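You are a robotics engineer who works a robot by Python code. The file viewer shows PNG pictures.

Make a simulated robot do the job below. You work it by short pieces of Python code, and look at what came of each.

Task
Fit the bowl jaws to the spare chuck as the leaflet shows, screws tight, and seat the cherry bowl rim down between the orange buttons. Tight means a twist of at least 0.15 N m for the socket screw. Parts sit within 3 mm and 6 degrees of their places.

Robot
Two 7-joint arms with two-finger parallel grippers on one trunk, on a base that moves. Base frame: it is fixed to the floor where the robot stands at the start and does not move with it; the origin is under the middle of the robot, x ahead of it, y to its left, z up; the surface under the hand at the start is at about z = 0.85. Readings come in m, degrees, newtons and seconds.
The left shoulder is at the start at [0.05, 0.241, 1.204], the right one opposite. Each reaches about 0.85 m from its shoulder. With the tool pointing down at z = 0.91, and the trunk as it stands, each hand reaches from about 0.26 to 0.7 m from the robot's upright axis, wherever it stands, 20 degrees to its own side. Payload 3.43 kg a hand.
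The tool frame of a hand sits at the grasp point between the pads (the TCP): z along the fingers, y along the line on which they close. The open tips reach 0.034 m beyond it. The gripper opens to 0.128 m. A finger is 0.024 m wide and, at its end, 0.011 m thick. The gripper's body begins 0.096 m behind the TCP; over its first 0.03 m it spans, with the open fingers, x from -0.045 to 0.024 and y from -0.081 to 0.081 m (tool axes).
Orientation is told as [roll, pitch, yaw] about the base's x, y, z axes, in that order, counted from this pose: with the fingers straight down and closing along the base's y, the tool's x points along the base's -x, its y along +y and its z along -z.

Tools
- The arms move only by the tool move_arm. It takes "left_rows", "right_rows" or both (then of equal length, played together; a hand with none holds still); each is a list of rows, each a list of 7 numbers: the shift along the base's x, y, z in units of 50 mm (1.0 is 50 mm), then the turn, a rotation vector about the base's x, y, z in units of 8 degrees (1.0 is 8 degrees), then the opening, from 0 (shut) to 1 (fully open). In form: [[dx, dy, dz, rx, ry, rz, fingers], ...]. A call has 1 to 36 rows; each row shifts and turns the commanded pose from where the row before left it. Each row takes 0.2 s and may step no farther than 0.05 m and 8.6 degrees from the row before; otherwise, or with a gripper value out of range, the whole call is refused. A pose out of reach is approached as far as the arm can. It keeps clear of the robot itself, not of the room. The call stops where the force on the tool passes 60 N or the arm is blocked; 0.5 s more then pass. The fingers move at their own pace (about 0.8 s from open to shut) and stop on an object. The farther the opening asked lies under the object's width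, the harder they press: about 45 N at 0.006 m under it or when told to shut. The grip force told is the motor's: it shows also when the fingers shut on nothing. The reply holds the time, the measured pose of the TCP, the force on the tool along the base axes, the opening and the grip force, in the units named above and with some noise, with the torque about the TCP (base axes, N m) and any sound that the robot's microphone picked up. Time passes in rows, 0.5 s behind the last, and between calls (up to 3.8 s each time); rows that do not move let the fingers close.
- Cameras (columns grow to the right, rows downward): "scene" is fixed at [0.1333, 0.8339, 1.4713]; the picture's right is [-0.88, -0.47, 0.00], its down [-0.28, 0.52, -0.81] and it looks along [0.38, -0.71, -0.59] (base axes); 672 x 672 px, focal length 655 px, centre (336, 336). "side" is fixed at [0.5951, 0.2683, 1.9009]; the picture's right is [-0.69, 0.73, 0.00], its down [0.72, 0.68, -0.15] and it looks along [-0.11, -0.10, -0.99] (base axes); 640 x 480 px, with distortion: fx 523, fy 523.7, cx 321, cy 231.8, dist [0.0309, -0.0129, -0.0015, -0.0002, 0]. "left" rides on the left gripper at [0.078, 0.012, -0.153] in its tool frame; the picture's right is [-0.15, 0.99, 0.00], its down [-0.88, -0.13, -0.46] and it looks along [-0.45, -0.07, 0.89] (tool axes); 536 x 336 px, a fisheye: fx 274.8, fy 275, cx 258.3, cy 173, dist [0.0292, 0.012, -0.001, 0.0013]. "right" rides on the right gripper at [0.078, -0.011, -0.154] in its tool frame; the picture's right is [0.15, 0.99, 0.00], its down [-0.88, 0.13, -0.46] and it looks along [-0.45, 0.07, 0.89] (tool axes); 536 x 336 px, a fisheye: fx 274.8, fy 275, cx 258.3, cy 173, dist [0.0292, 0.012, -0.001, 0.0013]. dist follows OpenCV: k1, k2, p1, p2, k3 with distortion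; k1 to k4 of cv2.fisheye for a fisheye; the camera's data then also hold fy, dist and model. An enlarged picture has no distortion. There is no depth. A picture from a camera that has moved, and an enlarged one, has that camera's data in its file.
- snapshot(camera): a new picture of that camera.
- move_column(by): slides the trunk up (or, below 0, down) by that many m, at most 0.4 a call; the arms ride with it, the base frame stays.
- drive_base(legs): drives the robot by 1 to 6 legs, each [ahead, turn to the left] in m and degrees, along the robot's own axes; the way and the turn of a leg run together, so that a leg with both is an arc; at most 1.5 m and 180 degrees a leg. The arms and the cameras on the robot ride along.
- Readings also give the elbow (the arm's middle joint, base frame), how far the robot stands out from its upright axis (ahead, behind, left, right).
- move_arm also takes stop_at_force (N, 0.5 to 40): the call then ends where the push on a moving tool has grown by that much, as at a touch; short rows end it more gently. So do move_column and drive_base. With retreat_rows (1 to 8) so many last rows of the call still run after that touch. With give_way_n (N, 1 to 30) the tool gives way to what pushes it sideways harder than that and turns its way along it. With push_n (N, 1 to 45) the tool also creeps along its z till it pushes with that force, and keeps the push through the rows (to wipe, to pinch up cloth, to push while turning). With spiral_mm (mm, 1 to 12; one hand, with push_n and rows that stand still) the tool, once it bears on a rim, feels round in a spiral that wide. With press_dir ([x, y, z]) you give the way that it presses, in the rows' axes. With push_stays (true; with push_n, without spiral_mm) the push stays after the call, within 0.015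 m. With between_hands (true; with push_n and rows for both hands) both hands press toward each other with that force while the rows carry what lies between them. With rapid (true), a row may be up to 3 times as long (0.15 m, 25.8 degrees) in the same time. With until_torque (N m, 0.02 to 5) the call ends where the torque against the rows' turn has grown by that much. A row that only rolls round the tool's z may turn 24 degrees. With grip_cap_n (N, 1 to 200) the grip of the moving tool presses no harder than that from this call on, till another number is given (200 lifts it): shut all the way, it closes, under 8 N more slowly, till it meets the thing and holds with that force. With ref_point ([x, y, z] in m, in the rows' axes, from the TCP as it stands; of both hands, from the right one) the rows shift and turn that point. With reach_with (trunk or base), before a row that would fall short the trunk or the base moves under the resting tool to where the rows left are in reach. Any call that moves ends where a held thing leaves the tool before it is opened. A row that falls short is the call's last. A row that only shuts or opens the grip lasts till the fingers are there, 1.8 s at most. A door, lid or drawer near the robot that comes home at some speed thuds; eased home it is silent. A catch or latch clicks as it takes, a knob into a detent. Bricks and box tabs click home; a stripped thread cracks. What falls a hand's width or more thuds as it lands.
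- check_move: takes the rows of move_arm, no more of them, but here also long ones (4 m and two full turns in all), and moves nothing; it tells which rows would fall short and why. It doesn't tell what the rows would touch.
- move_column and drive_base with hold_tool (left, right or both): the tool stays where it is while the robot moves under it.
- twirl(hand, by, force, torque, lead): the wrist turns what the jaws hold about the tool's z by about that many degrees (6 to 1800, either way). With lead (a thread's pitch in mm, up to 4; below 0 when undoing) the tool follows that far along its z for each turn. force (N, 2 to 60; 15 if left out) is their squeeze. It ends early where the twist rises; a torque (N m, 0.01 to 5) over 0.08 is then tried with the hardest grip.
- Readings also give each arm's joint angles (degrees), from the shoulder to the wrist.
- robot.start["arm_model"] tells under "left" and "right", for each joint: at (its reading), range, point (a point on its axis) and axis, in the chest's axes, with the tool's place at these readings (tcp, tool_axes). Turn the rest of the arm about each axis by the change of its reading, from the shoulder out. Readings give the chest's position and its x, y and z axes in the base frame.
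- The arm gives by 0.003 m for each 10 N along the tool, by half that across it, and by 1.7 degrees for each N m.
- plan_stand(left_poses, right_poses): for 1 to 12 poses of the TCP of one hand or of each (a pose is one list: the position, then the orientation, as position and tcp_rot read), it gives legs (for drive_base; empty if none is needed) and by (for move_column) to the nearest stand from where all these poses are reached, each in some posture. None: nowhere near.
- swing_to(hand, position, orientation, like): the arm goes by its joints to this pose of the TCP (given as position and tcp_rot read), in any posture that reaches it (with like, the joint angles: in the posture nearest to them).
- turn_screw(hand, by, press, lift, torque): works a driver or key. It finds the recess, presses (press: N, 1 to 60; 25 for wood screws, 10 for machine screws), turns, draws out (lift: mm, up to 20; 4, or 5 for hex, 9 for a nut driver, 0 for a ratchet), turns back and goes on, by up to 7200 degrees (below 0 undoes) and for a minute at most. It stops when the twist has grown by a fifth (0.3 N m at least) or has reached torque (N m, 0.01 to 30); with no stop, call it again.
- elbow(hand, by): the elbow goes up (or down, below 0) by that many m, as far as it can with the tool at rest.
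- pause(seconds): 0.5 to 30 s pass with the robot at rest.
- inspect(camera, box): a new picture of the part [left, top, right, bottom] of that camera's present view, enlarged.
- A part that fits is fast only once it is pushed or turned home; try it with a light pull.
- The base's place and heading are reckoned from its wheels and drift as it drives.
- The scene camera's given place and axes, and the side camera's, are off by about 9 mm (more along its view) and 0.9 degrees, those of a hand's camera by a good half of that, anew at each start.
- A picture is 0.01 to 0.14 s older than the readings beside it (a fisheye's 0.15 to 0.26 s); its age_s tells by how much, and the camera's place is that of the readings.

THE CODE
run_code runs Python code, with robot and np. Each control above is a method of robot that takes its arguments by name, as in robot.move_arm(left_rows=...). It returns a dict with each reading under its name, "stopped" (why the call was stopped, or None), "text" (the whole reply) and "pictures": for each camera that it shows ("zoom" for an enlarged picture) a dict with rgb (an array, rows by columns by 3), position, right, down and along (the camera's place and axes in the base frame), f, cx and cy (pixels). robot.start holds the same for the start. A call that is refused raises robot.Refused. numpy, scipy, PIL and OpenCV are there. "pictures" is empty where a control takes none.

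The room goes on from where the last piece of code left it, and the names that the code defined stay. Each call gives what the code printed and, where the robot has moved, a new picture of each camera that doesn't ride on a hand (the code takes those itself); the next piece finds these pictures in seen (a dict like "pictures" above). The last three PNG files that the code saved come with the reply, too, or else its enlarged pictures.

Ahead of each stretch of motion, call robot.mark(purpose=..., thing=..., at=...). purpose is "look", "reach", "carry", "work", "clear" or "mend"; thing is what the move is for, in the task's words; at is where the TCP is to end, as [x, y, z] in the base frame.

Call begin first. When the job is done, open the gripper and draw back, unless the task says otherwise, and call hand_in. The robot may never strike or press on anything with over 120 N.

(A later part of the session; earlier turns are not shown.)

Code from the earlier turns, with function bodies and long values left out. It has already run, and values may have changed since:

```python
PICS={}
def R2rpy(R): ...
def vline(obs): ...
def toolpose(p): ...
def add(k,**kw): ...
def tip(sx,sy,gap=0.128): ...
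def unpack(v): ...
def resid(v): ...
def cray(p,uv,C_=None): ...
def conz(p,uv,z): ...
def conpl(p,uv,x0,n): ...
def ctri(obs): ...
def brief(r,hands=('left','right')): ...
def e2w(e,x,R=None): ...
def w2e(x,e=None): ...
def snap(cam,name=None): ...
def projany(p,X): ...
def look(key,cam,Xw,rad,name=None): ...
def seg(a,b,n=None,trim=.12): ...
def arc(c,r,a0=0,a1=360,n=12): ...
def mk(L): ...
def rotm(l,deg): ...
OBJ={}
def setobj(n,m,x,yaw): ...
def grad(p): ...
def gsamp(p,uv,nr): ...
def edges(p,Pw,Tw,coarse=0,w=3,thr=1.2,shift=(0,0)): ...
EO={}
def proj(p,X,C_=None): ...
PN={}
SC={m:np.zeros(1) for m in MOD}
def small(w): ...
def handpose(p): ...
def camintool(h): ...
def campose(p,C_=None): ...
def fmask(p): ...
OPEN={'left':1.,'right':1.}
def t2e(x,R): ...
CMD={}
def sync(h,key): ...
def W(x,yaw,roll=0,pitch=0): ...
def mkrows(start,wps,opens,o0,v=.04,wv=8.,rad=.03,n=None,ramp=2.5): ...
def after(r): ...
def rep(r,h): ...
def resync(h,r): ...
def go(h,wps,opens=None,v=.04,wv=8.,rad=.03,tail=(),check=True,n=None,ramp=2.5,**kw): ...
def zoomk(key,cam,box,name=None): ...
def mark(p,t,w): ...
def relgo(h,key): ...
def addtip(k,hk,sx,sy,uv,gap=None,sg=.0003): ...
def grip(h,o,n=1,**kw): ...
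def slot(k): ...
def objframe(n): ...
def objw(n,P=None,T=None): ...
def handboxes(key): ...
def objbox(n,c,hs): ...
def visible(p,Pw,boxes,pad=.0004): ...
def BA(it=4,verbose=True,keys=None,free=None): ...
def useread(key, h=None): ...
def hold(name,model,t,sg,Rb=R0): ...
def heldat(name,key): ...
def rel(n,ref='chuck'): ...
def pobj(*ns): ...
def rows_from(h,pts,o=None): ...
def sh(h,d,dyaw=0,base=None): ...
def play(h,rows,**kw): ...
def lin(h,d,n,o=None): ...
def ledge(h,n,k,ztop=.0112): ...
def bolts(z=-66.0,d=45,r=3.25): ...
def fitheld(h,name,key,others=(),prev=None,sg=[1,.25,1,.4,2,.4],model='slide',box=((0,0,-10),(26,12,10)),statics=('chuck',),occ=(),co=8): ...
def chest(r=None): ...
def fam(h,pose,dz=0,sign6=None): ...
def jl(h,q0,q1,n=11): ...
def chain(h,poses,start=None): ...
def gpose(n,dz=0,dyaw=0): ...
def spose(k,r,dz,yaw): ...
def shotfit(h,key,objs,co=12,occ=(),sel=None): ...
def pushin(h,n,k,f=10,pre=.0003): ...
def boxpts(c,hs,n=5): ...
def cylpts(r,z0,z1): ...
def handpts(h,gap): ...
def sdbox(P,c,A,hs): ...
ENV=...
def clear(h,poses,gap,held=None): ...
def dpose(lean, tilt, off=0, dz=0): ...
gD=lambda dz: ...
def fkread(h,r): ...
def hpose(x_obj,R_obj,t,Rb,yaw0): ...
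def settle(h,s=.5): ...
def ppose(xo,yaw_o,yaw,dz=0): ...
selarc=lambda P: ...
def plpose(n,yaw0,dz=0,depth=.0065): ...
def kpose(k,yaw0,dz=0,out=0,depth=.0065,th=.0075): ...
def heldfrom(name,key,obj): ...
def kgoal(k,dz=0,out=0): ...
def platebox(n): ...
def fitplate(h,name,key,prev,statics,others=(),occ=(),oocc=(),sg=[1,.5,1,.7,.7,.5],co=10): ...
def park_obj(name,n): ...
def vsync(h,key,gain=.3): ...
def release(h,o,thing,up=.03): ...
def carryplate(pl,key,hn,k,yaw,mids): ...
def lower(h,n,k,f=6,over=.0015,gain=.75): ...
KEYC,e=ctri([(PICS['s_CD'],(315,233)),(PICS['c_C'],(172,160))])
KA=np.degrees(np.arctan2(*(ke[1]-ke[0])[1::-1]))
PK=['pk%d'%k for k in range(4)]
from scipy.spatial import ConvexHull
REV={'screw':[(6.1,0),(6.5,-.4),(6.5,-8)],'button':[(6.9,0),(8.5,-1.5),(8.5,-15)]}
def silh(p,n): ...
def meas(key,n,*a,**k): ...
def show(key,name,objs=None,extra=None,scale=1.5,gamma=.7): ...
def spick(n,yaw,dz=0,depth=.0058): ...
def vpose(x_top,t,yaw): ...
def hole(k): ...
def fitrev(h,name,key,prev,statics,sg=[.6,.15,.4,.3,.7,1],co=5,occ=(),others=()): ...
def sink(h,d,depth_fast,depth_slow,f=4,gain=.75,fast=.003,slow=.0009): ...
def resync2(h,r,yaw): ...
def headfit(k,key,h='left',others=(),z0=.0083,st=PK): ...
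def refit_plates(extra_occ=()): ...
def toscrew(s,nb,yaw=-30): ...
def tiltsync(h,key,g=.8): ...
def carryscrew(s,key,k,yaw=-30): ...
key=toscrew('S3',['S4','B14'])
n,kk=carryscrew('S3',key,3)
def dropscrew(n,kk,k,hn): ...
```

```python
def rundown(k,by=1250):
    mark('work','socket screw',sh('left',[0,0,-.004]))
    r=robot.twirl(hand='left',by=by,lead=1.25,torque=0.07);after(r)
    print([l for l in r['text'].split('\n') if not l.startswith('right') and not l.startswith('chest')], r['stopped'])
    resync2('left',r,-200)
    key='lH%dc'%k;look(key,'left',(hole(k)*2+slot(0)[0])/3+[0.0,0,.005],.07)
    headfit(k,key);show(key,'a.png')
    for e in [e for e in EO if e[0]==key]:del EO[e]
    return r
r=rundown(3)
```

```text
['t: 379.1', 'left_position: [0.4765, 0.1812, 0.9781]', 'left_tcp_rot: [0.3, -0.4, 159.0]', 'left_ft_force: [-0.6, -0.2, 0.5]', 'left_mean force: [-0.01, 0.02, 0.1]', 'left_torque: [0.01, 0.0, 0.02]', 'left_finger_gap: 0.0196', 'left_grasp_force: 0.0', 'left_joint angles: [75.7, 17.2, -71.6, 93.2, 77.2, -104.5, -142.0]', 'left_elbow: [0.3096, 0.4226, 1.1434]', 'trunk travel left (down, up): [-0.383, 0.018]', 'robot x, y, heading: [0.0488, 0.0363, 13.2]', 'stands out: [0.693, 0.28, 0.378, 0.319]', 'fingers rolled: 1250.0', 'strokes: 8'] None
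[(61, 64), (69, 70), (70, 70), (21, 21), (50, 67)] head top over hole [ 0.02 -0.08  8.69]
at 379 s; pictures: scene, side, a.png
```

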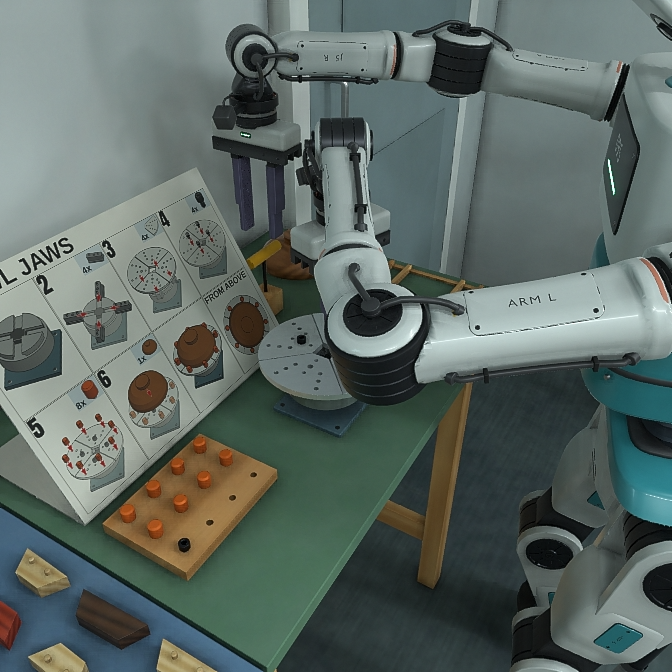

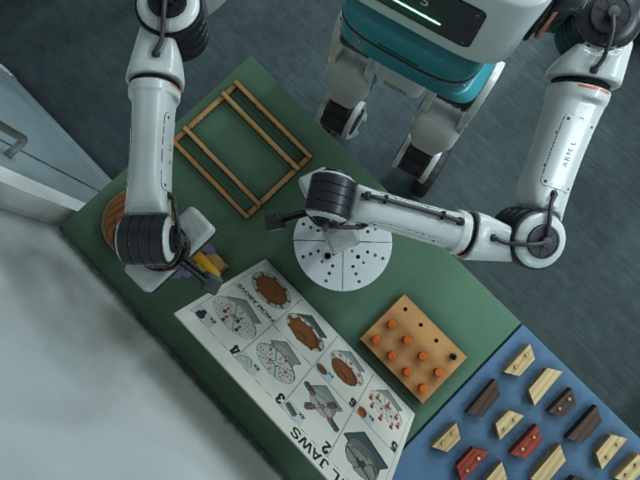

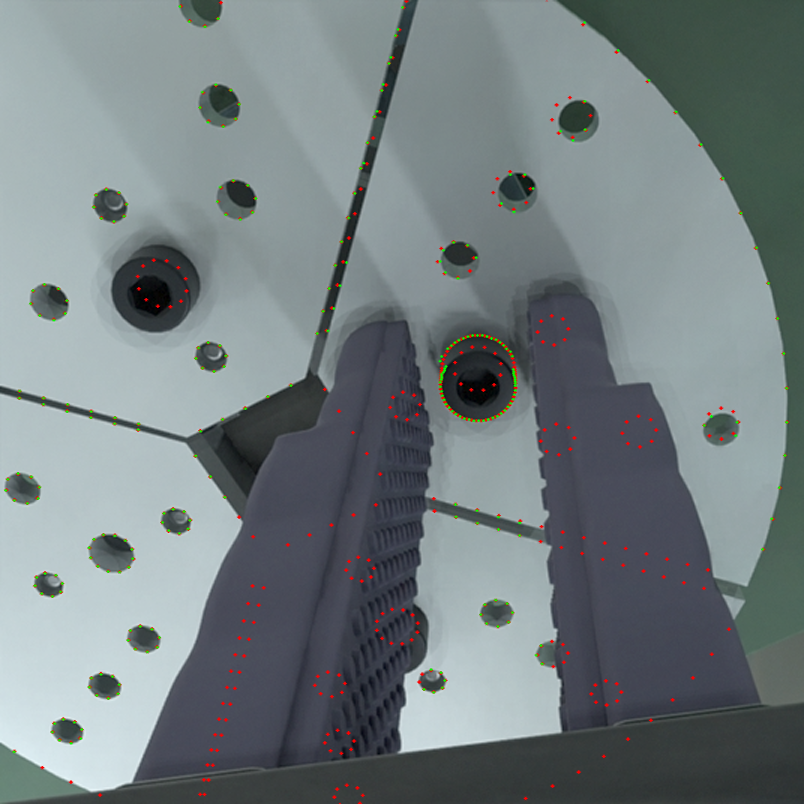

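```python
key=toscrew('S4',['B14','B24'])
refit_plates()
```

```text
t 384.4 stop=None | err mm [-1.7  0.2  1.1] deg [0.5 0.1 0.1] F [0.1, -0.6, 0.0] T [-0.04, 0.02, -0.02] gap 0.0238 grip 0.1
   pos [0.4826, 0.5242, 0.9056] q [72.6, 51.4, -75.0, 75.6, 78.9, -88.5, -19.9] chest z 1.2096 {"left joints allow a turn about the tool's z of": [150.0, -190.0]}
t 384.9 stop=None | err mm [-1.7  0.2  0.9] deg [0.4 0.  0. ] F [-0.7, -0.3, -0.6] T [-0.04, -0.02, 0.0] gap 0.0238 grip 0.1
   pos [0.4826, 0.5242, 0.9054] q [72.6, 51.4, -75.0, 75.6, 78.9, -88.4, -19.9] chest z 1.2096 {'left_mean force': [0.03, -0.2, -0.11], 'right_mean force': [-0.38, -0.32, -0.2]}
[(63, 64), 0, 0] {'S4': 0.3}
S4 in tool [-1.16  0.88 28.48] yaw 37.85
B14 in tool [-38.3   20.54  25.39] yaw 33.82
B24 in tool [-75.51  40.19  25.5 ] yaw 37.51
vision hand - CMD (mm,deg) [-1.53 -0.36  0.28] [ 0.38 -0.    0.04]
[(117, 117), (129, 129), (117, 117), (117, 117)] [0.22, 0.23, 0.23, 0.24]
[[39.81, -0.17, -0.88], [0.58, 39.7, 89.71], [-40.11, -0.11, 178.49], [0.13, -40.63, -90.94]]
at 385 s; pictures: scene, side, a.png
```

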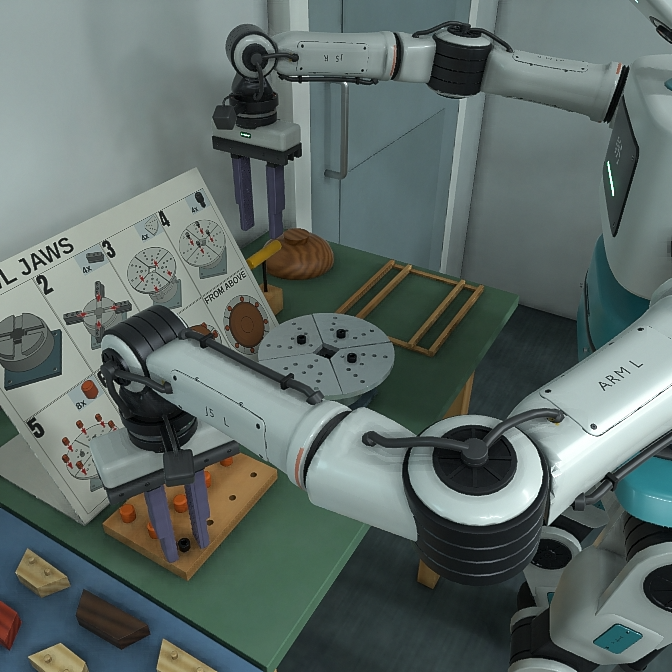

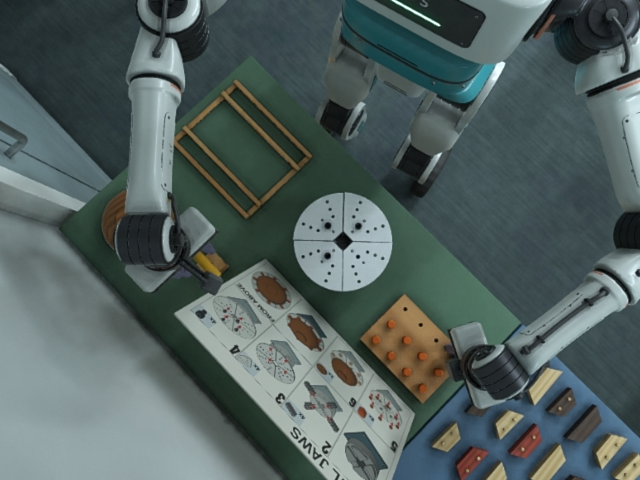

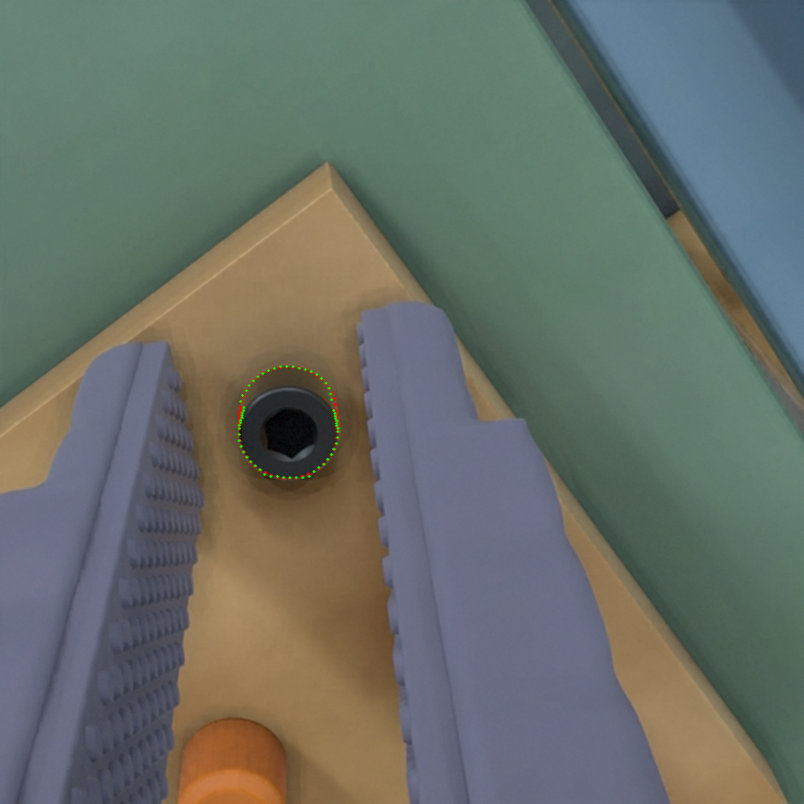

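```python
n,kk=carryscrew('S4',key,1)
```

```text
in tool [-1.1553  0.876  28.4826]
t 385.4 stop=None | err mm [-0.8 -0.4 -0.1] deg [0.4 0.  0. ] F [-0.5, 0.0, 1.5] T [0.01, 0.01, 0.0] gap 0.0178 grip 0.1
   pos [0.4836, 0.5235, 0.9045] q [72.6, 51.1, -75.0, 75.3, 78.8, -88.4, -20.0] chest z 1.2096 {"left joints allow a turn about the tool's z of": [150.0, -190.0]}
t 386.0 stop=None | err mm [-0.8 -0.3 -0. ] deg [0.1 0.  0. ] F [-0.2, 0.8, 0.0] T [0.0, 0.0, 0.0] gap 0.0113 grip 45.3
   pos [0.4836, 0.5236, 0.9046] q [72.7, 51.1, -75.0, 75.3, 78.8, -88.5, -20.0] chest z 1.2096 {'left_mean force': [0.25, 0.1, -0.05], 'right_mean force': [0.03, 0.1, -0.06], "left joints allow a turn about the tool's z of": [150.0, -190.0]}
t 389.2 stop=None | err mm [ 2.   0.2 -1.8] deg [ 0.  -0.1  0.1] F [-0.8, 0.2, 0.4] T [-0.02, 0.03, -0.02] gap 0.0113 grip 45.5
   pos [0.4809, 0.2608, 0.9915] q [80.4, 29.6, -74.7, 95.8, 82.6, -101.1, 21.5] chest z 1.2132 {"left joints allow a turn about the tool's z of": [190.0, -150.0]}
t 389.7 stop=None | err mm [ 2.   0.4 -0.1] deg [ 0.  -0.1  0. ] F [0.2, -0.1, -0.2] T [0.0, 0.0, -0.02] gap 0.0113 grip 45.1
   pos [0.4809, 0.261, 0.9932] q [80.5, 29.6, -74.7, 95.8, 82.6, -101.1, 21.5] chest z 1.2132 {'left_mean force': [-0.25, 0.06, -0.07], 'right_mean force': [-0.31, 0.13, -0.06]}
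[(21, 21), (17, 17), (68, 70), (78, 79), (69, 69)] {'hS4@lH1': 0.23, 'pk0': 0.25, 'pk1': 0.25, 'pk2': 0.25, 'pk3': 0.24}
held [ 0.13 -0.35 28.21  0.05  0.47 -0.  ]
vision hand - CMD (mm,deg) [ 1.11  0.27 -1.43] [-0.01 -0.05 -0.04]
top over hole [ 0.7344  0.2803 23.3451]
at 390 s; pictures: scene, side, a.png
```

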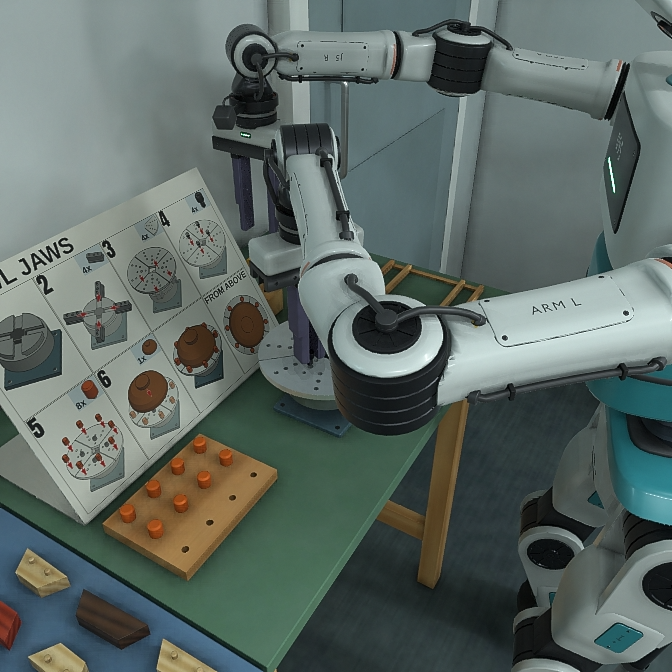

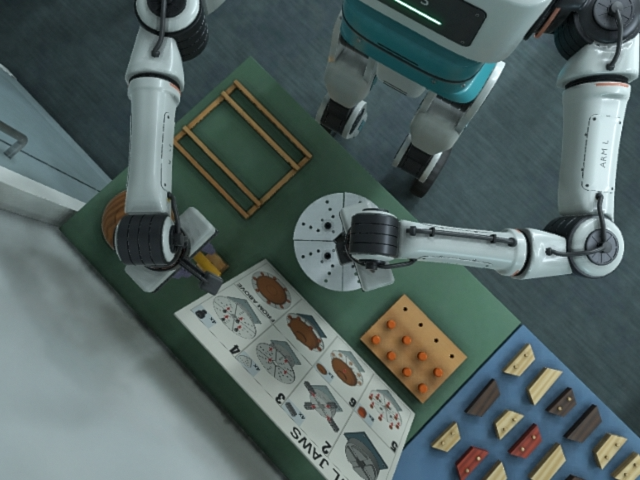

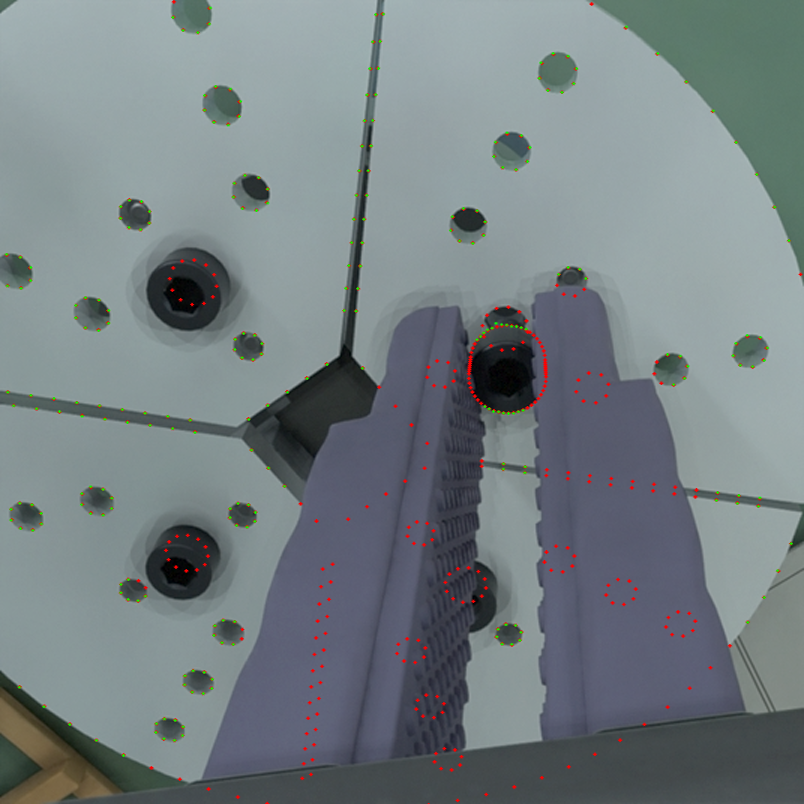

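```python
kk='lH1x';look(kk,'left',(hole(1)+slot(0)[0])/2+[0,0,.018],.07)
n=fitrev('left','hS4',kk,'hS4',PK);print('top over hole',(objframe(n)[0]-hole(1))*1e3)
n2,kk2=dropscrew(n,kk,1,'hS4')
```

```text
[(19, 20), (17, 17), (69, 72), (75, 79), (69, 69)] {'hS4@lH1x': 0.28, 'pk0': 0.22, 'pk1': 0.25, 'pk2': 0.25, 'pk3': 0.24}
held [ 0.2  -0.44 28.12  0.01  0.09 -0.  ]
vision hand - CMD (mm,deg) [ 1.09  0.21 -1.48] [ 0.   -0.05 -0.04]
top over hole [ 0.6108  0.1896 23.3833]
vision hand - CMD (mm,deg) [ 1.09  0.21 -1.48] [ 0.   -0.05 -0.04]
[ -0.6108  -0.1896 -23.3833]
t 392.8 stop=stopped in row 13 (left hand): the force on the tool changed by as much as was asked; the commanded pose now lies on the row's line, as far along as the tool got | err mm [1.2 0.1 2.2] deg [0.3 0.  0.1] F [-1.2, 2.1, 1.4] T [0.07, 0.03, 0.0] gap 0.0113 grip 44.9
   pos [0.4799, 0.2607, 0.9797] q [79.3, 29.5, -75.4, 96.1, 81.4, -100.3, 21.7] chest z 1.2131 {"left joints allow a turn about the tool's z of": [190.0, -150.0], 'stopped in row 13 (left hand)': "the force on the tool changed by as much as was asked; the commanded pose now lies on the row's line, as far along as the tool got"}
t 393.3 stop=None | err mm [0. 0. 0.] deg [0.3 0.  0.1] F [-1.4, 2.4, -0.1] T [0.07, 0.04, -0.05] gap 0.0113 grip 45.3
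   pos [0.4799, 0.2607, 0.9797] q [79.3, 29.5, -75.4, 96.1, 81.4, -100.3, 21.7] chest z 1.2132 {'left_mean force': [-1.28, 2.54, 0.71], 'right_mean force': [-0.29, 0.0, -0.19]}
[(21, 21), (16, 16), (62, 64), (72, 73), (52, 52)] {'hS4@lH1xb': 0.22, 'pk0': 0.27, 'pk1': 0.89, 'pk2': 0.4, 'pk3': 0.25}
held [ 0.16 -0.42 28.06  0.    0.11 -0.  ]
vision hand - CMD (mm,deg) [-0.88 -0.28  0.54] [ 0.25  0.19 -0.08]
top over hole [-0.3305 -0.0808 11.8525]
at 393 s; pictures: scene, side, a.png
```

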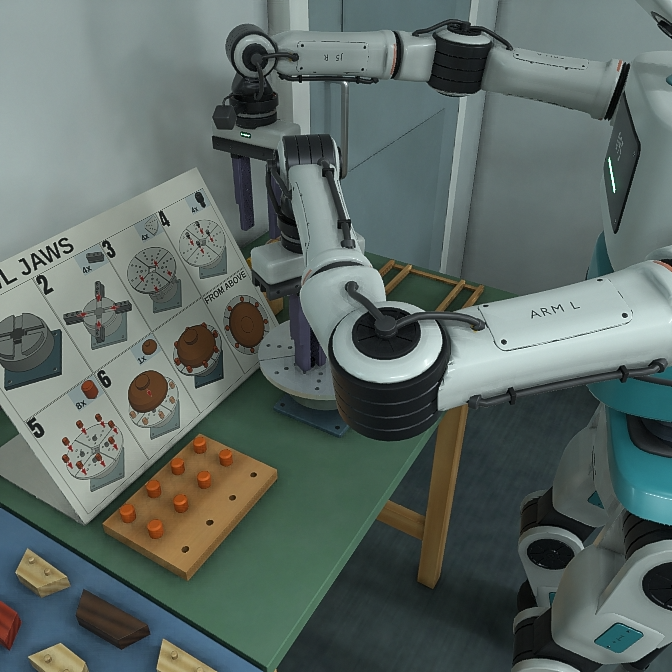

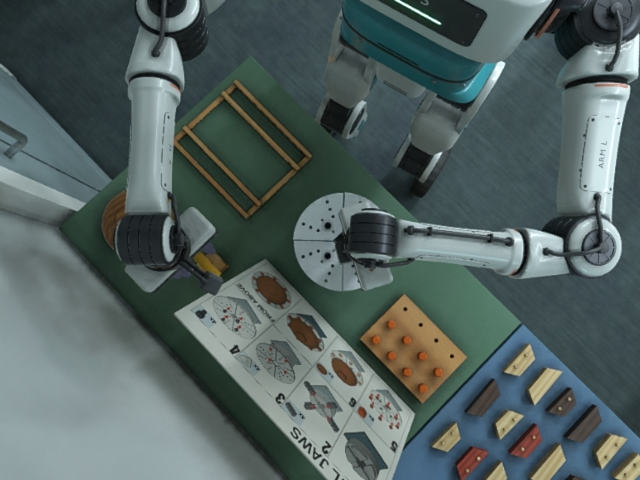

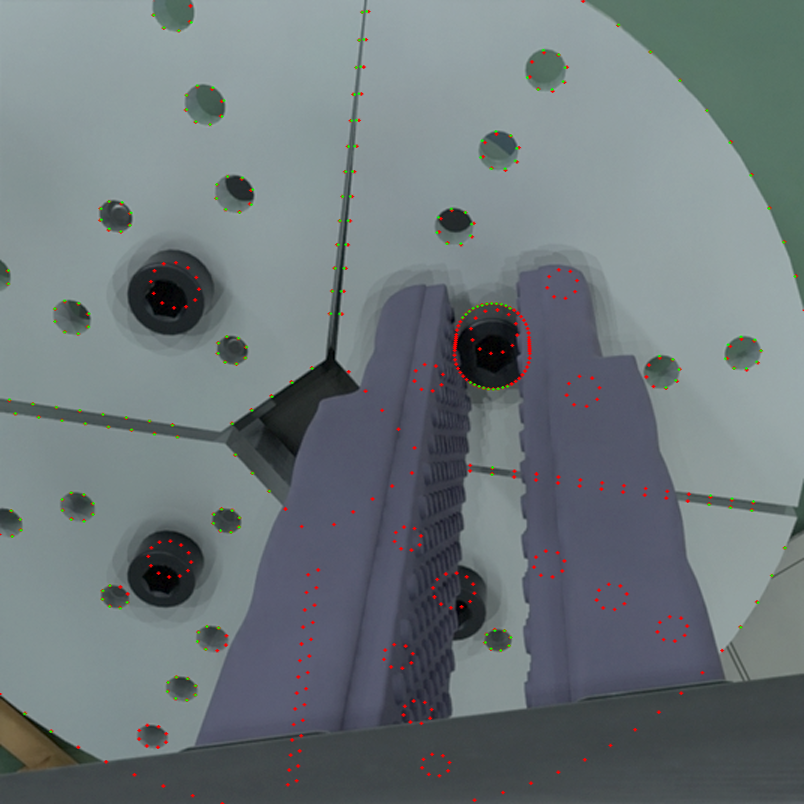

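```python
r=rundown(1)
```

```text
['t: 459.8', 'left_position: [0.4794, 0.2613, 0.9758]', 'left_tcp_rot: [0.0, -0.4, 159.4]', 'left_ft_force: [0.3, -0.9, 0.2]', 'left_mean force: [0.14, 0.06, 0.28]', 'left_torque: [0.03, 0.0, 0.01]', 'left_finger_gap: 0.0199', 'left_grasp_force: 0.1', 'left_joint angles: [73.3, 27.8, -67.9, 95.5, 76.4, -105.3, -150.9]', 'left_elbow: [0.279, 0.4709, 1.1384]', 'trunk travel left (down, up): [-0.385, 0.016]', 'robot x, y, heading: [0.0488, 0.0363, 13.2]', 'stands out: [0.693, 0.28, 0.438, 0.319]', 'fingers rolled: 1250.0', 'strokes: 8'] None
[(60, 64), (73, 74), (51, 70), (46, 49), (34, 37)] head top over hole [ 0.   -0.01  9.02]
at 460 s; pictures: scene, side, a.png
```

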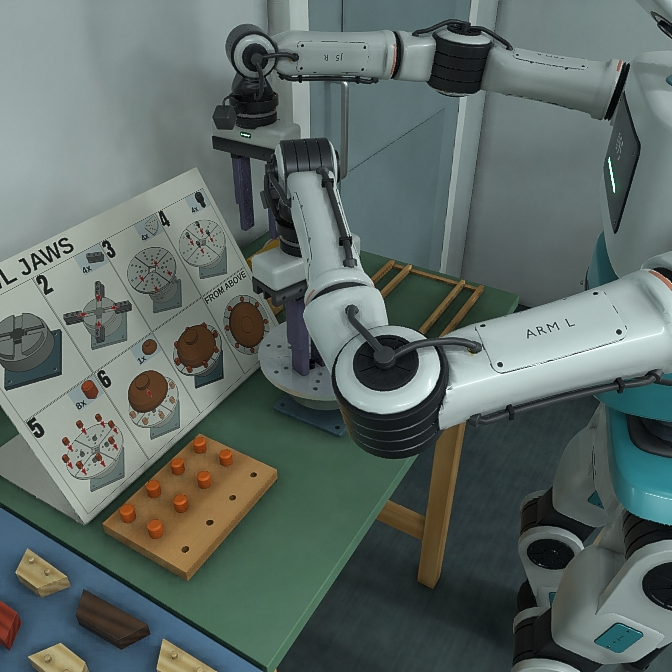

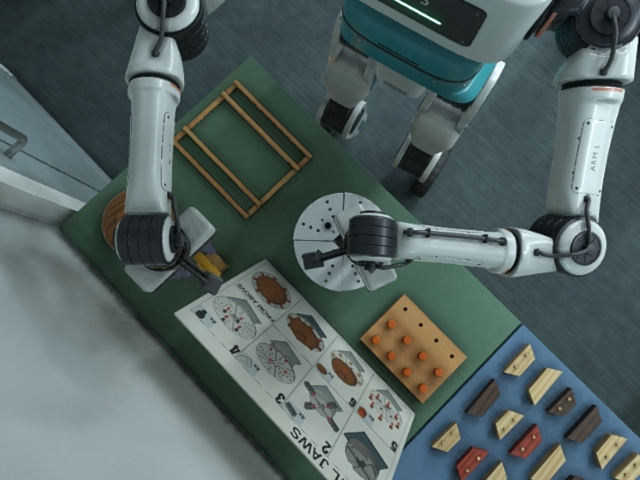

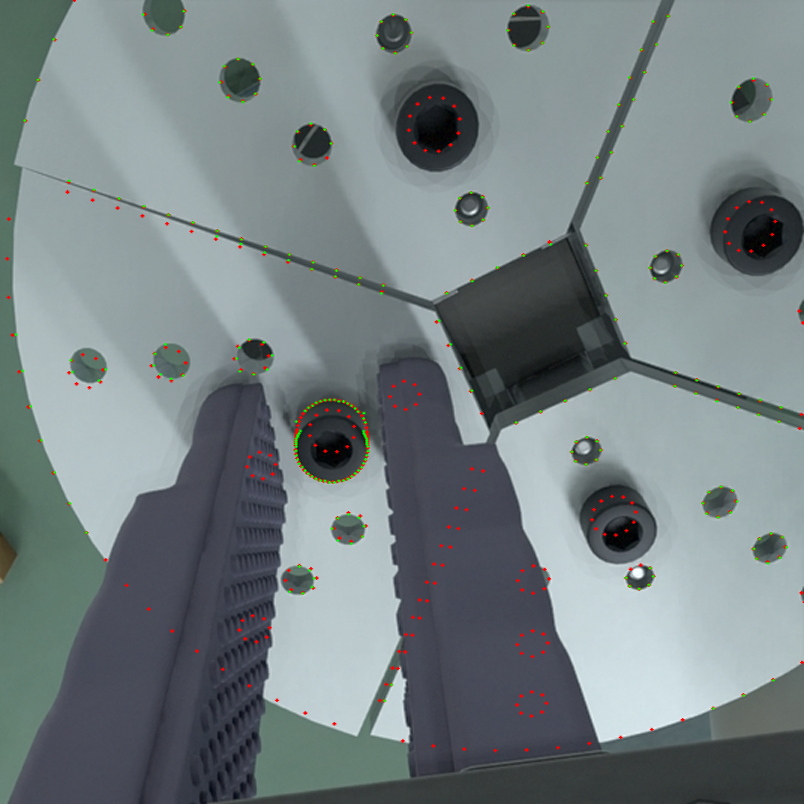

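```python
hv=W(OBJ['B14'][1][:3]+[-.03,.012,.034+.02],-20)
mark('clear','socket screw',hv)
w1=sh('left',[0,0,.028]);w2=hv.copy();w2[2]=.995;w2[1]-=.04;w2[5]-=25
print(clear('left',[w1,w2,hv],.03))
r=go('left',[w1,w2,hv],[OPEN['left'],.22,.22],v=.035,wv=8.4,rad=[.015,.04]);r=settle('left')
refit_plates()
```

```text
{'leaf': (108.7, 'fing'), 'wall': (276.4, 'cam'), 'key': (228.6, 'fing'), 'bowl': (273.7, 'cam')}
t 465.3 stop=None | err mm [ 0.9 -0.1 -1.1] deg [ 0.  -0.4  0. ] F [0.8, -0.7, -0.4] T [0.0, 0.01, 0.0] gap 0.0278 grip 0.0
   pos [0.4971, 0.5344, 0.9324] q [73.7, 49.1, -70.5, 70.5, 77.8, -92.6, -13.7] chest z 1.2116 {"left joints allow a turn about the tool's z of": [160.0, -190.0]}
t 465.8 stop=None | err mm [ 1.2 -0.4 -0.6] deg [ 0.  -0.4  0. ] F [0.3, -0.4, 0.6] T [0.01, 0.0, 0.05] gap 0.0278 grip 0.0
   pos [0.4974, 0.5341, 0.9329] q [73.8, 49.0, -70.5, 70.5, 77.8, -92.7, -13.6] chest z 1.2116 {'left_mean force': [0.16, -0.17, 0.06], 'right_mean force': [0.07, -0.28, 0.3]}
[(117, 117), (117, 117), (117, 117), (117, 117)] [0.24, 0.2, 0.22, 0.25]
[[39.85, -0.2, -1.03], [0.18, 39.56, 87.9], [-40.11, -0.1, 178.47], [0.13, -40.63, -90.95]]
at 466 s; pictures: scene, side, 548_zoom.png
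```

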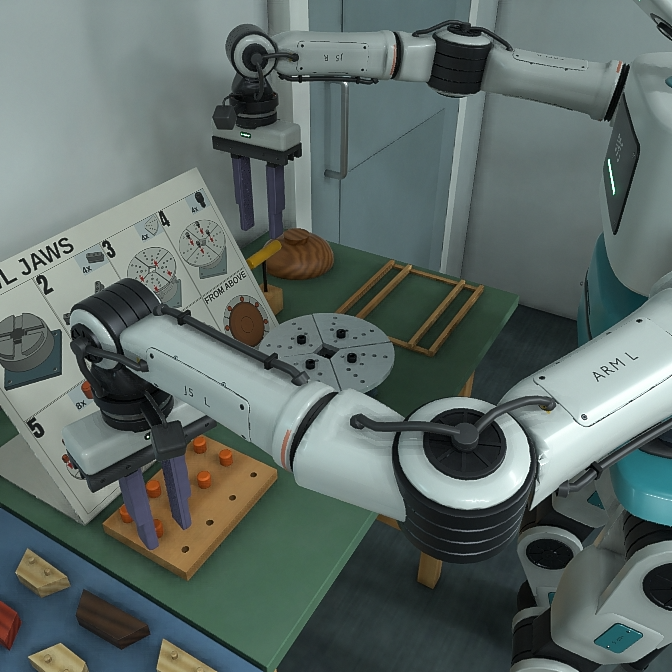

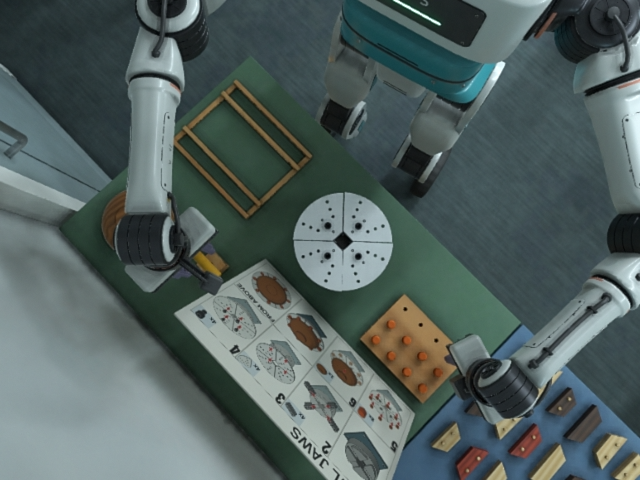

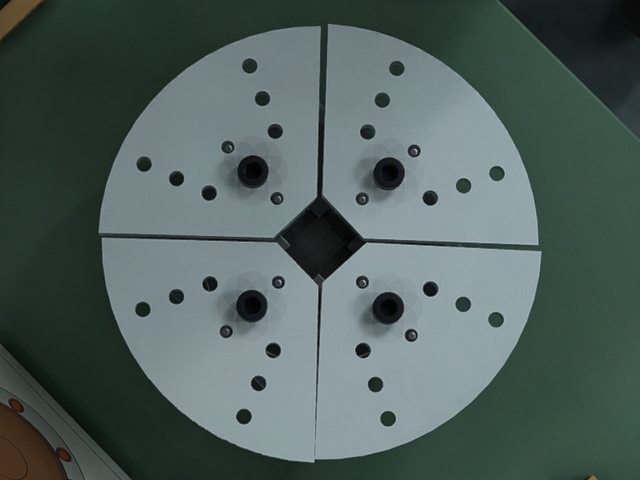

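```python
look('r_key4','right',KEYC+[0,0,-.02],.07,'a.png')
look('s_key4','scene',KEYC+[0,0,-.03],.085,'b.png')
x,R=handpose(PICS['r_key4']);print(x,R2rpy(R),R.T@(KEYC-x)*1e3)
```

```text
[0.685  0.0586 1.0323] [  0.1405   0.0127 -91.7409] [ 1.5415 -1.9043 74.0373]
at 466 s; pictures: a.png, b.png
```

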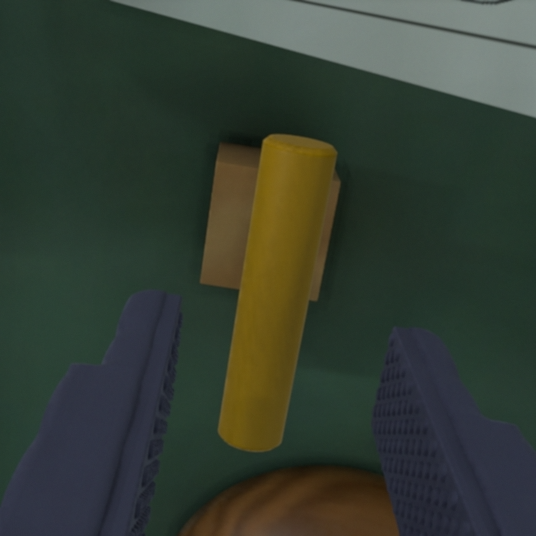

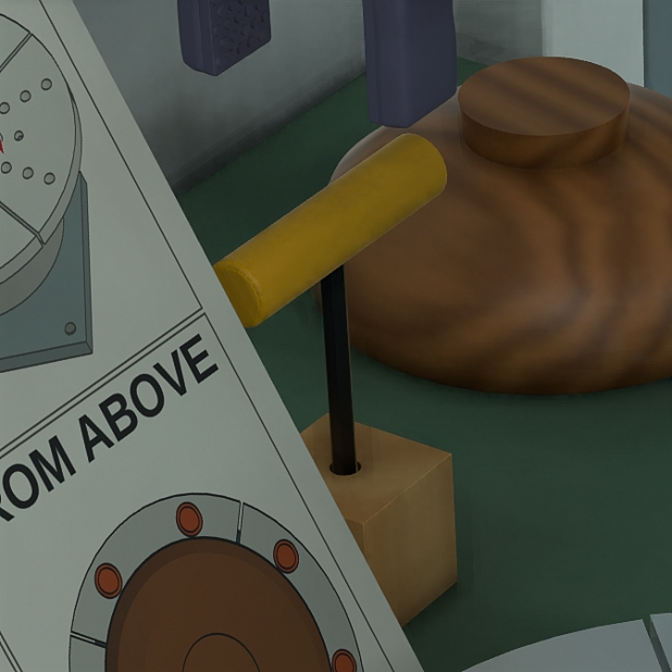

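```python
AXX={'handle'}
def silh(p,n):
    prof=REV[OBJ[n][0]];a=np.arange(48)*np.pi/24
    P=np.vstack([np.c_[r_*np.cos(a),r_*np.sin(a),np.full(48,z)] for r_,z in prof])*1e-3;T=np.tile(np.c_[-np.sin(a),np.cos(a),0*a],(len(prof),1))
    ax=2
    if OBJ[n][0] in AXX:P=P[:,[2,0,1]];T=T[:,[2,0,1]];ax=0
    uv=proj(p,objw(n,P)[0])[0];v=ConvexHull(uv).vertices;Po=[P[v]];To=[T[v]]
    for i,j in zip(v,np.roll(v,-1)):
        L=np.linalg.norm(P[j]-P[i])
        if L>.004 and abs(P[j,ax]-P[i,ax])>.003:
            m=int(L/.002 if L>.03 else L/.001);t=np.linspace(.1,.9,m)[:,None];Po.append(P[i]+(P[j]-P[i])*t);To.append(np.tile((P[j]-P[i])/L,(m,1)))
    return np.vstack(Po),np.vstack(To)
REV['handle']=[(8.2,-40),(9,-39.2),(9,39.2),(8.2,40)]
SC['handle']=np.zeros(1)
setobj('key','handle',KEYC,KA)
for it in range(4):
    o=[meas('r_key4','key',8 if it==0 else 0),meas('s_key4','key',8 if it==0 else 0,sel=lambda P:P[:,0]<33)]
    st=BA(3,False,keys=['r_key4','s_key4'],free=[OBJ['key'][1],PN[PICS['r_key4']['shot']]])
print(o,st,OBJ['key'][1]*[1e3,1e3,1e3,57.3],PN[PICS['r_key4']['shot']]*1e3)
show('r_key4','a.png');show('s_key4','b.png')
```

```text
Traceback (most recent call last):
  File "code113", line 19, in <module>
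    st=BA(3,False,keys=['r_key4','s_key4'],free=[OBJ['key'][1],PN[PICS['r_key4']['shot']]])
                                                               ~~^^^^^^^^^^^^^^^^^^^^^^^^
KeyError: ('right', 119)
at 466 s; pictures: none, as the robot has not moved
```

```python
useread('r_key4')
for it in range(4):
    o=[meas('r_key4','key',8 if it==0 else 0),meas('s_key4','key',8 if it==0 else 0,sel=lambda P:P[:,0]<33)]
    st=BA(3,False,keys=['r_key4','s_key4'],free=[OBJ['key'][1],PN[PICS['r_key4']['shot']]])
print(o,st,OBJ['key'][1]*[1e3,1e3,1e3,57.3],PN[PICS['r_key4']['shot']]*1e3)
show('r_key4','a.png');show('s_key4','b.png')
x,R=handpose(PICS['r_key4']);print(R.T@(OBJ['key'][1][:3]-x)*1e3)
```

```text
[(132, 132, array([0., 0.])), (103, 103, array([0., 0.]))] {('r_key4', 'key'): np.float64(0.31268722279625316), ('s_key4', 'key'): np.float64(0.24853880210614127)} [684.0275  59.4752 958.4126  87.9916] [-0.6327  0.5999  1.7429 -0.3979 -0.4962  0.2158]
[ 0.2898 -0.6011 75.6667]
at 466 s; pictures: a.png, b.png
```

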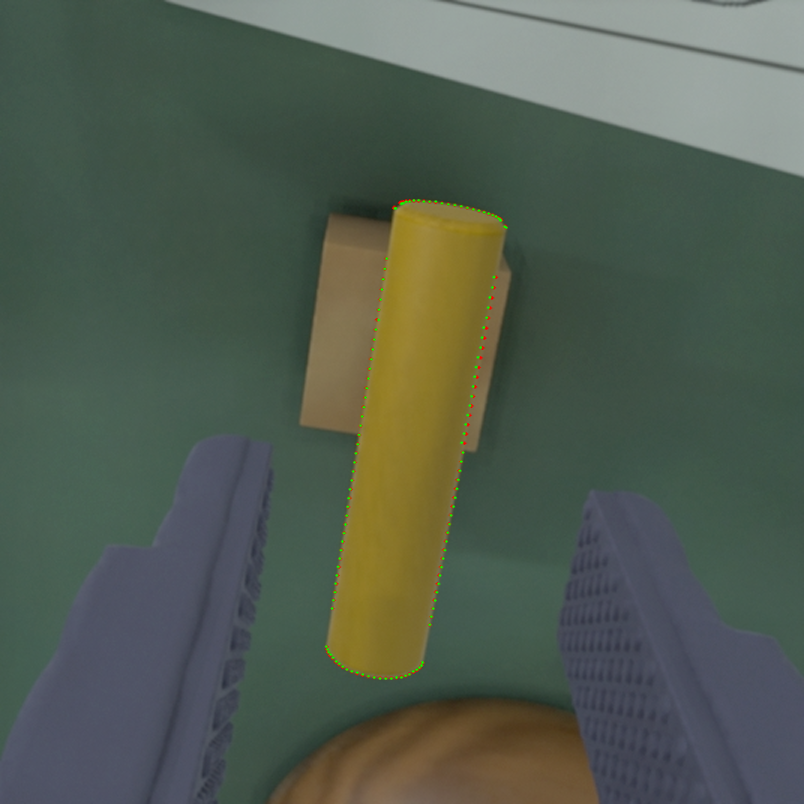

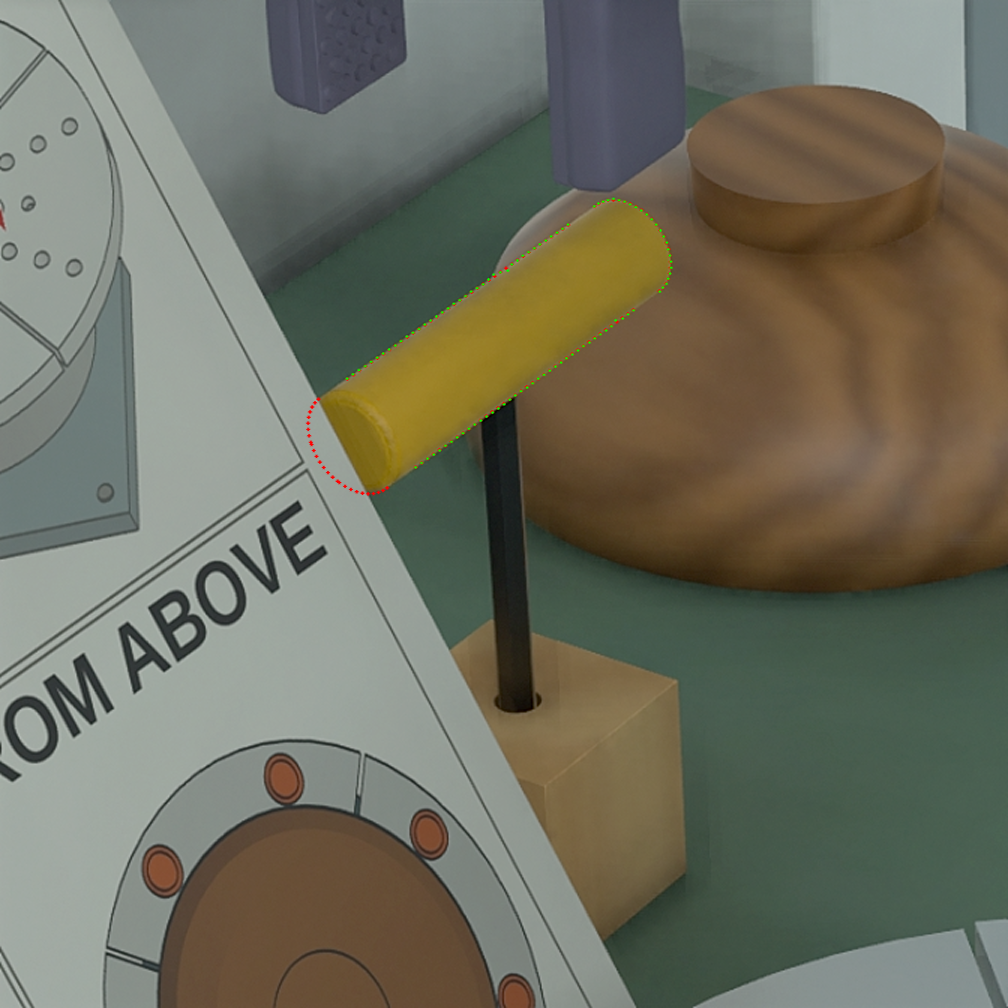

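```python
KEY0=OBJ['key'][1].copy();KY=np.degrees(KEY0[3])-180
gk=W(KEY0[:3]+[0,0,.012],KY);print(gk,CMD['right'])
print(clear('right',[CMD['right'].copy(),gk],.044))
show('s_key4','b.png',extra=np.array([KEY0[:3]+[0,0,-z] for z in np.arange(0,.112,.005)]))
print(ENV.keys())
```

```text
[  0.6829   0.0646   0.9704   0.       0.     -91.6348] [  0.6824   0.0648   1.0333   0.       0.     -91.1613]
{'leaf': (33.9, 'body'), 'wall': (108.1, 'body'), 'key': (12.0, 'fing'), 'bowl': (87.3, 'fing')}
dict_keys(['leaf', 'wall', 'key', 'bowl'])
at 466 s; pictures: b.png
```

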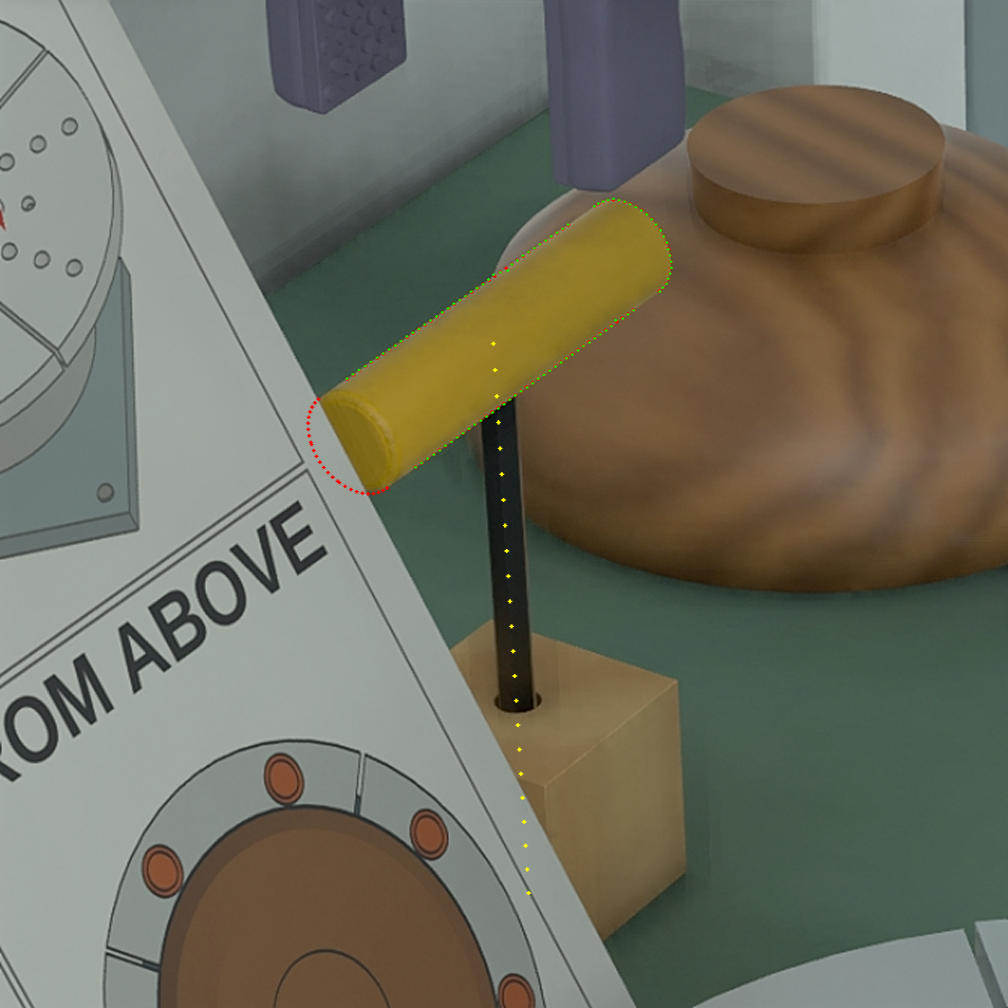

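```python
up=gk.copy();up[2]+=.05
p1=W([.60,.075,1.09],KY);p2=W(hole(0)+[0,0,.135],KY)
chain('right',[gk,up,p1,p2])
mark('reach','hex key',gk)
r=go('right',[gk],.24,v=.025);r=settle('right')
look('r_key5','right',KEY0[:3]+[0,0,0],.06)
shotfit('right','r_key5',['key'],co=12);relgo('right','r_key5');show('r_key5','a.png')
```

```text
4 every row is in reach
t 467.5 stop=None | err mm [ 0.8 -0.6  1.1] deg [ 0.  -0.2 -0.2] F [-0.5, 0.3, 0.2] T [0.01, 0.01, 0.02] gap 0.0352 grip 0.1
   pos [0.6837, 0.064, 0.9715] q [90.6, 7.4, -93.0, 39.8, -87.6, 88.6, -42.5] chest z 1.2115 {"right joints allow a turn about the tool's z of": [210.0, -130.0]}
t 468.0 stop=None | err mm [ 0.8 -0.7  1. ] deg [ 0.  -0.2 -0.2] F [-0.7, -0.4, 0.7] T [-0.01, 0.03, 0.0] gap 0.0309 grip 0.1
   pos [0.6837, 0.0639, 0.9714] q [90.6, 7.4, -93.0, 39.8, -87.6, 88.6, -42.5] chest z 1.2116 {'left_mean force': [0.12, 0.06, -0.01], 'right_mean force': [0.09, -0.37, 0.05]}
[(132, 132)] {'key': 0.29}
key in tool [ 0.83 -0.45 12.78] yaw -179.88
vision hand - CMD (mm,deg) [ 0.43 -0.8   0.78] [-0.01 -0.18 -0.12]
at 468 s; pictures: scene, side, a.png
```

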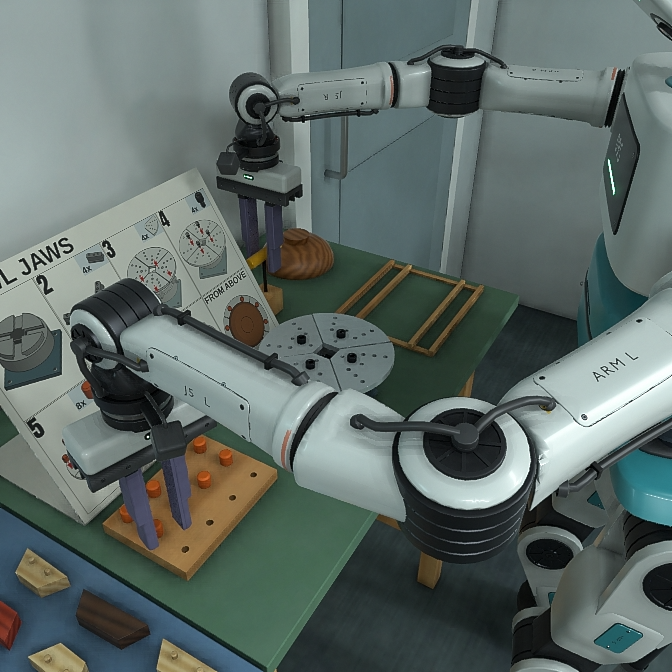

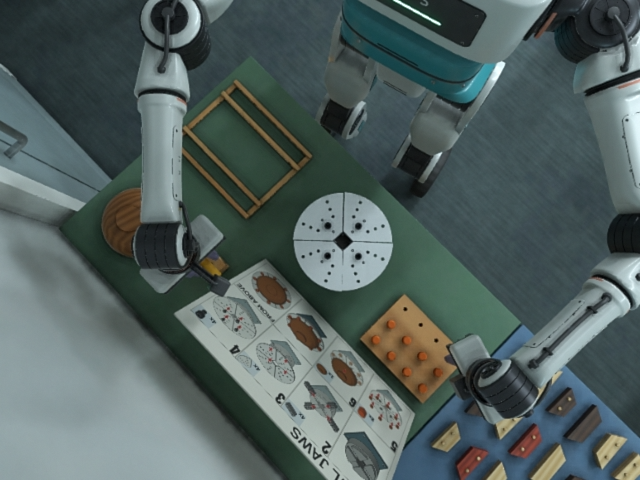

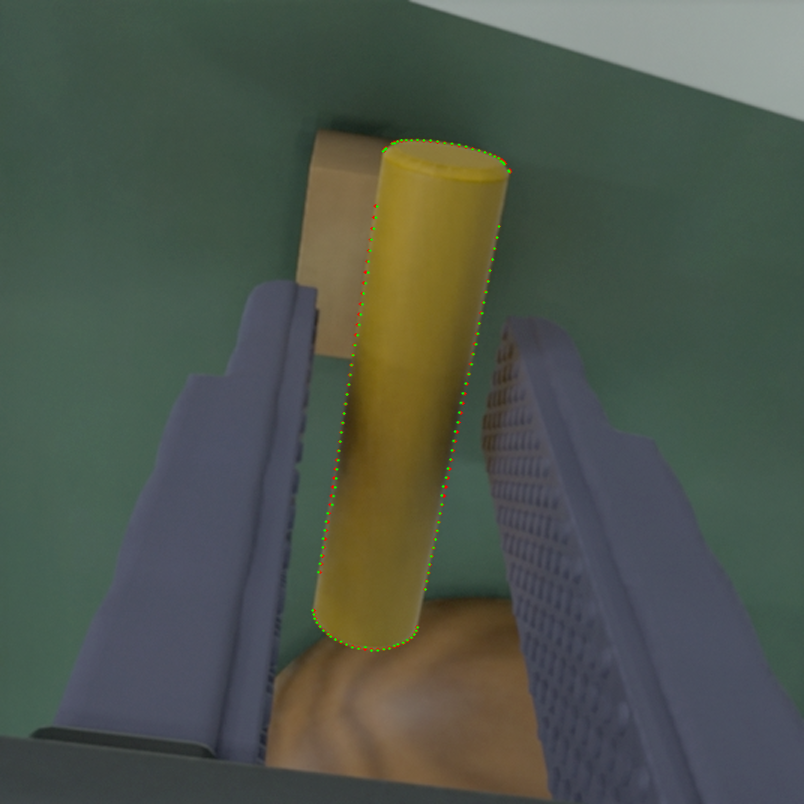

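```python
x,R=handpose(PICS['r_key5']);t=R.T@(KEY0[:3]-x);d=R@np.array([t[0],t[1],0])*.7
play('right',lin('right',[d[0],d[1],0],1,o=.19))
r=grip('right',0.)
look('r_key6','right',KEY0[:3],.06);shotfit('right','r_key6',['key'],co=6);relgo('right','r_key6')
KEYGRIP=CMD['right'].copy();print(KEYGRIP)
```

```text
t 468.8 stop=None | err mm [-0.1  0.6  0.5] deg [ 0.  -0.2 -0.2] F [0.0, 1.1, 0.0] T [0.02, -0.01, -0.01] gap 0.0241 grip 0.0
   pos [0.6825, 0.0657, 0.9709] q [90.6, 7.4, -93.0, 39.8, -87.6, 88.6, -42.4] chest z 1.2115 {"right joints allow a turn about the tool's z of": [210.0, -130.0]}
t 469.4 stop=None | err mm [-0.1  0.6  0.5] deg [ 0.  -0.2 -0.2] F [0.0, 0.7, -0.9] T [0.0, -0.01, -0.01] gap 0.0163 grip 44.6
   pos [0.6825, 0.0657, 0.9709] q [90.6, 7.3, -93.0, 39.8, -87.6, 88.6, -42.4] chest z 1.2115 {'left_mean force': [0.26, 0.09, 0.04], 'right_mean force': [-0.07, 0.08, 0.11], "right joints allow a turn about the tool's z of": [210.0, -130.0]}
[(71, 71)] {'key': 0.26}
key in tool [-0.07  0.17 12.79] yaw -179.85
vision hand - CMD (mm,deg) [ 0.12 -0.47  0.79] [ 0.05 -0.16 -0.15]
[  0.6826   0.0651   0.9704   0.       0.     -91.6348]
at 469 s; pictures: scene, side, 565_zoom.png
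```

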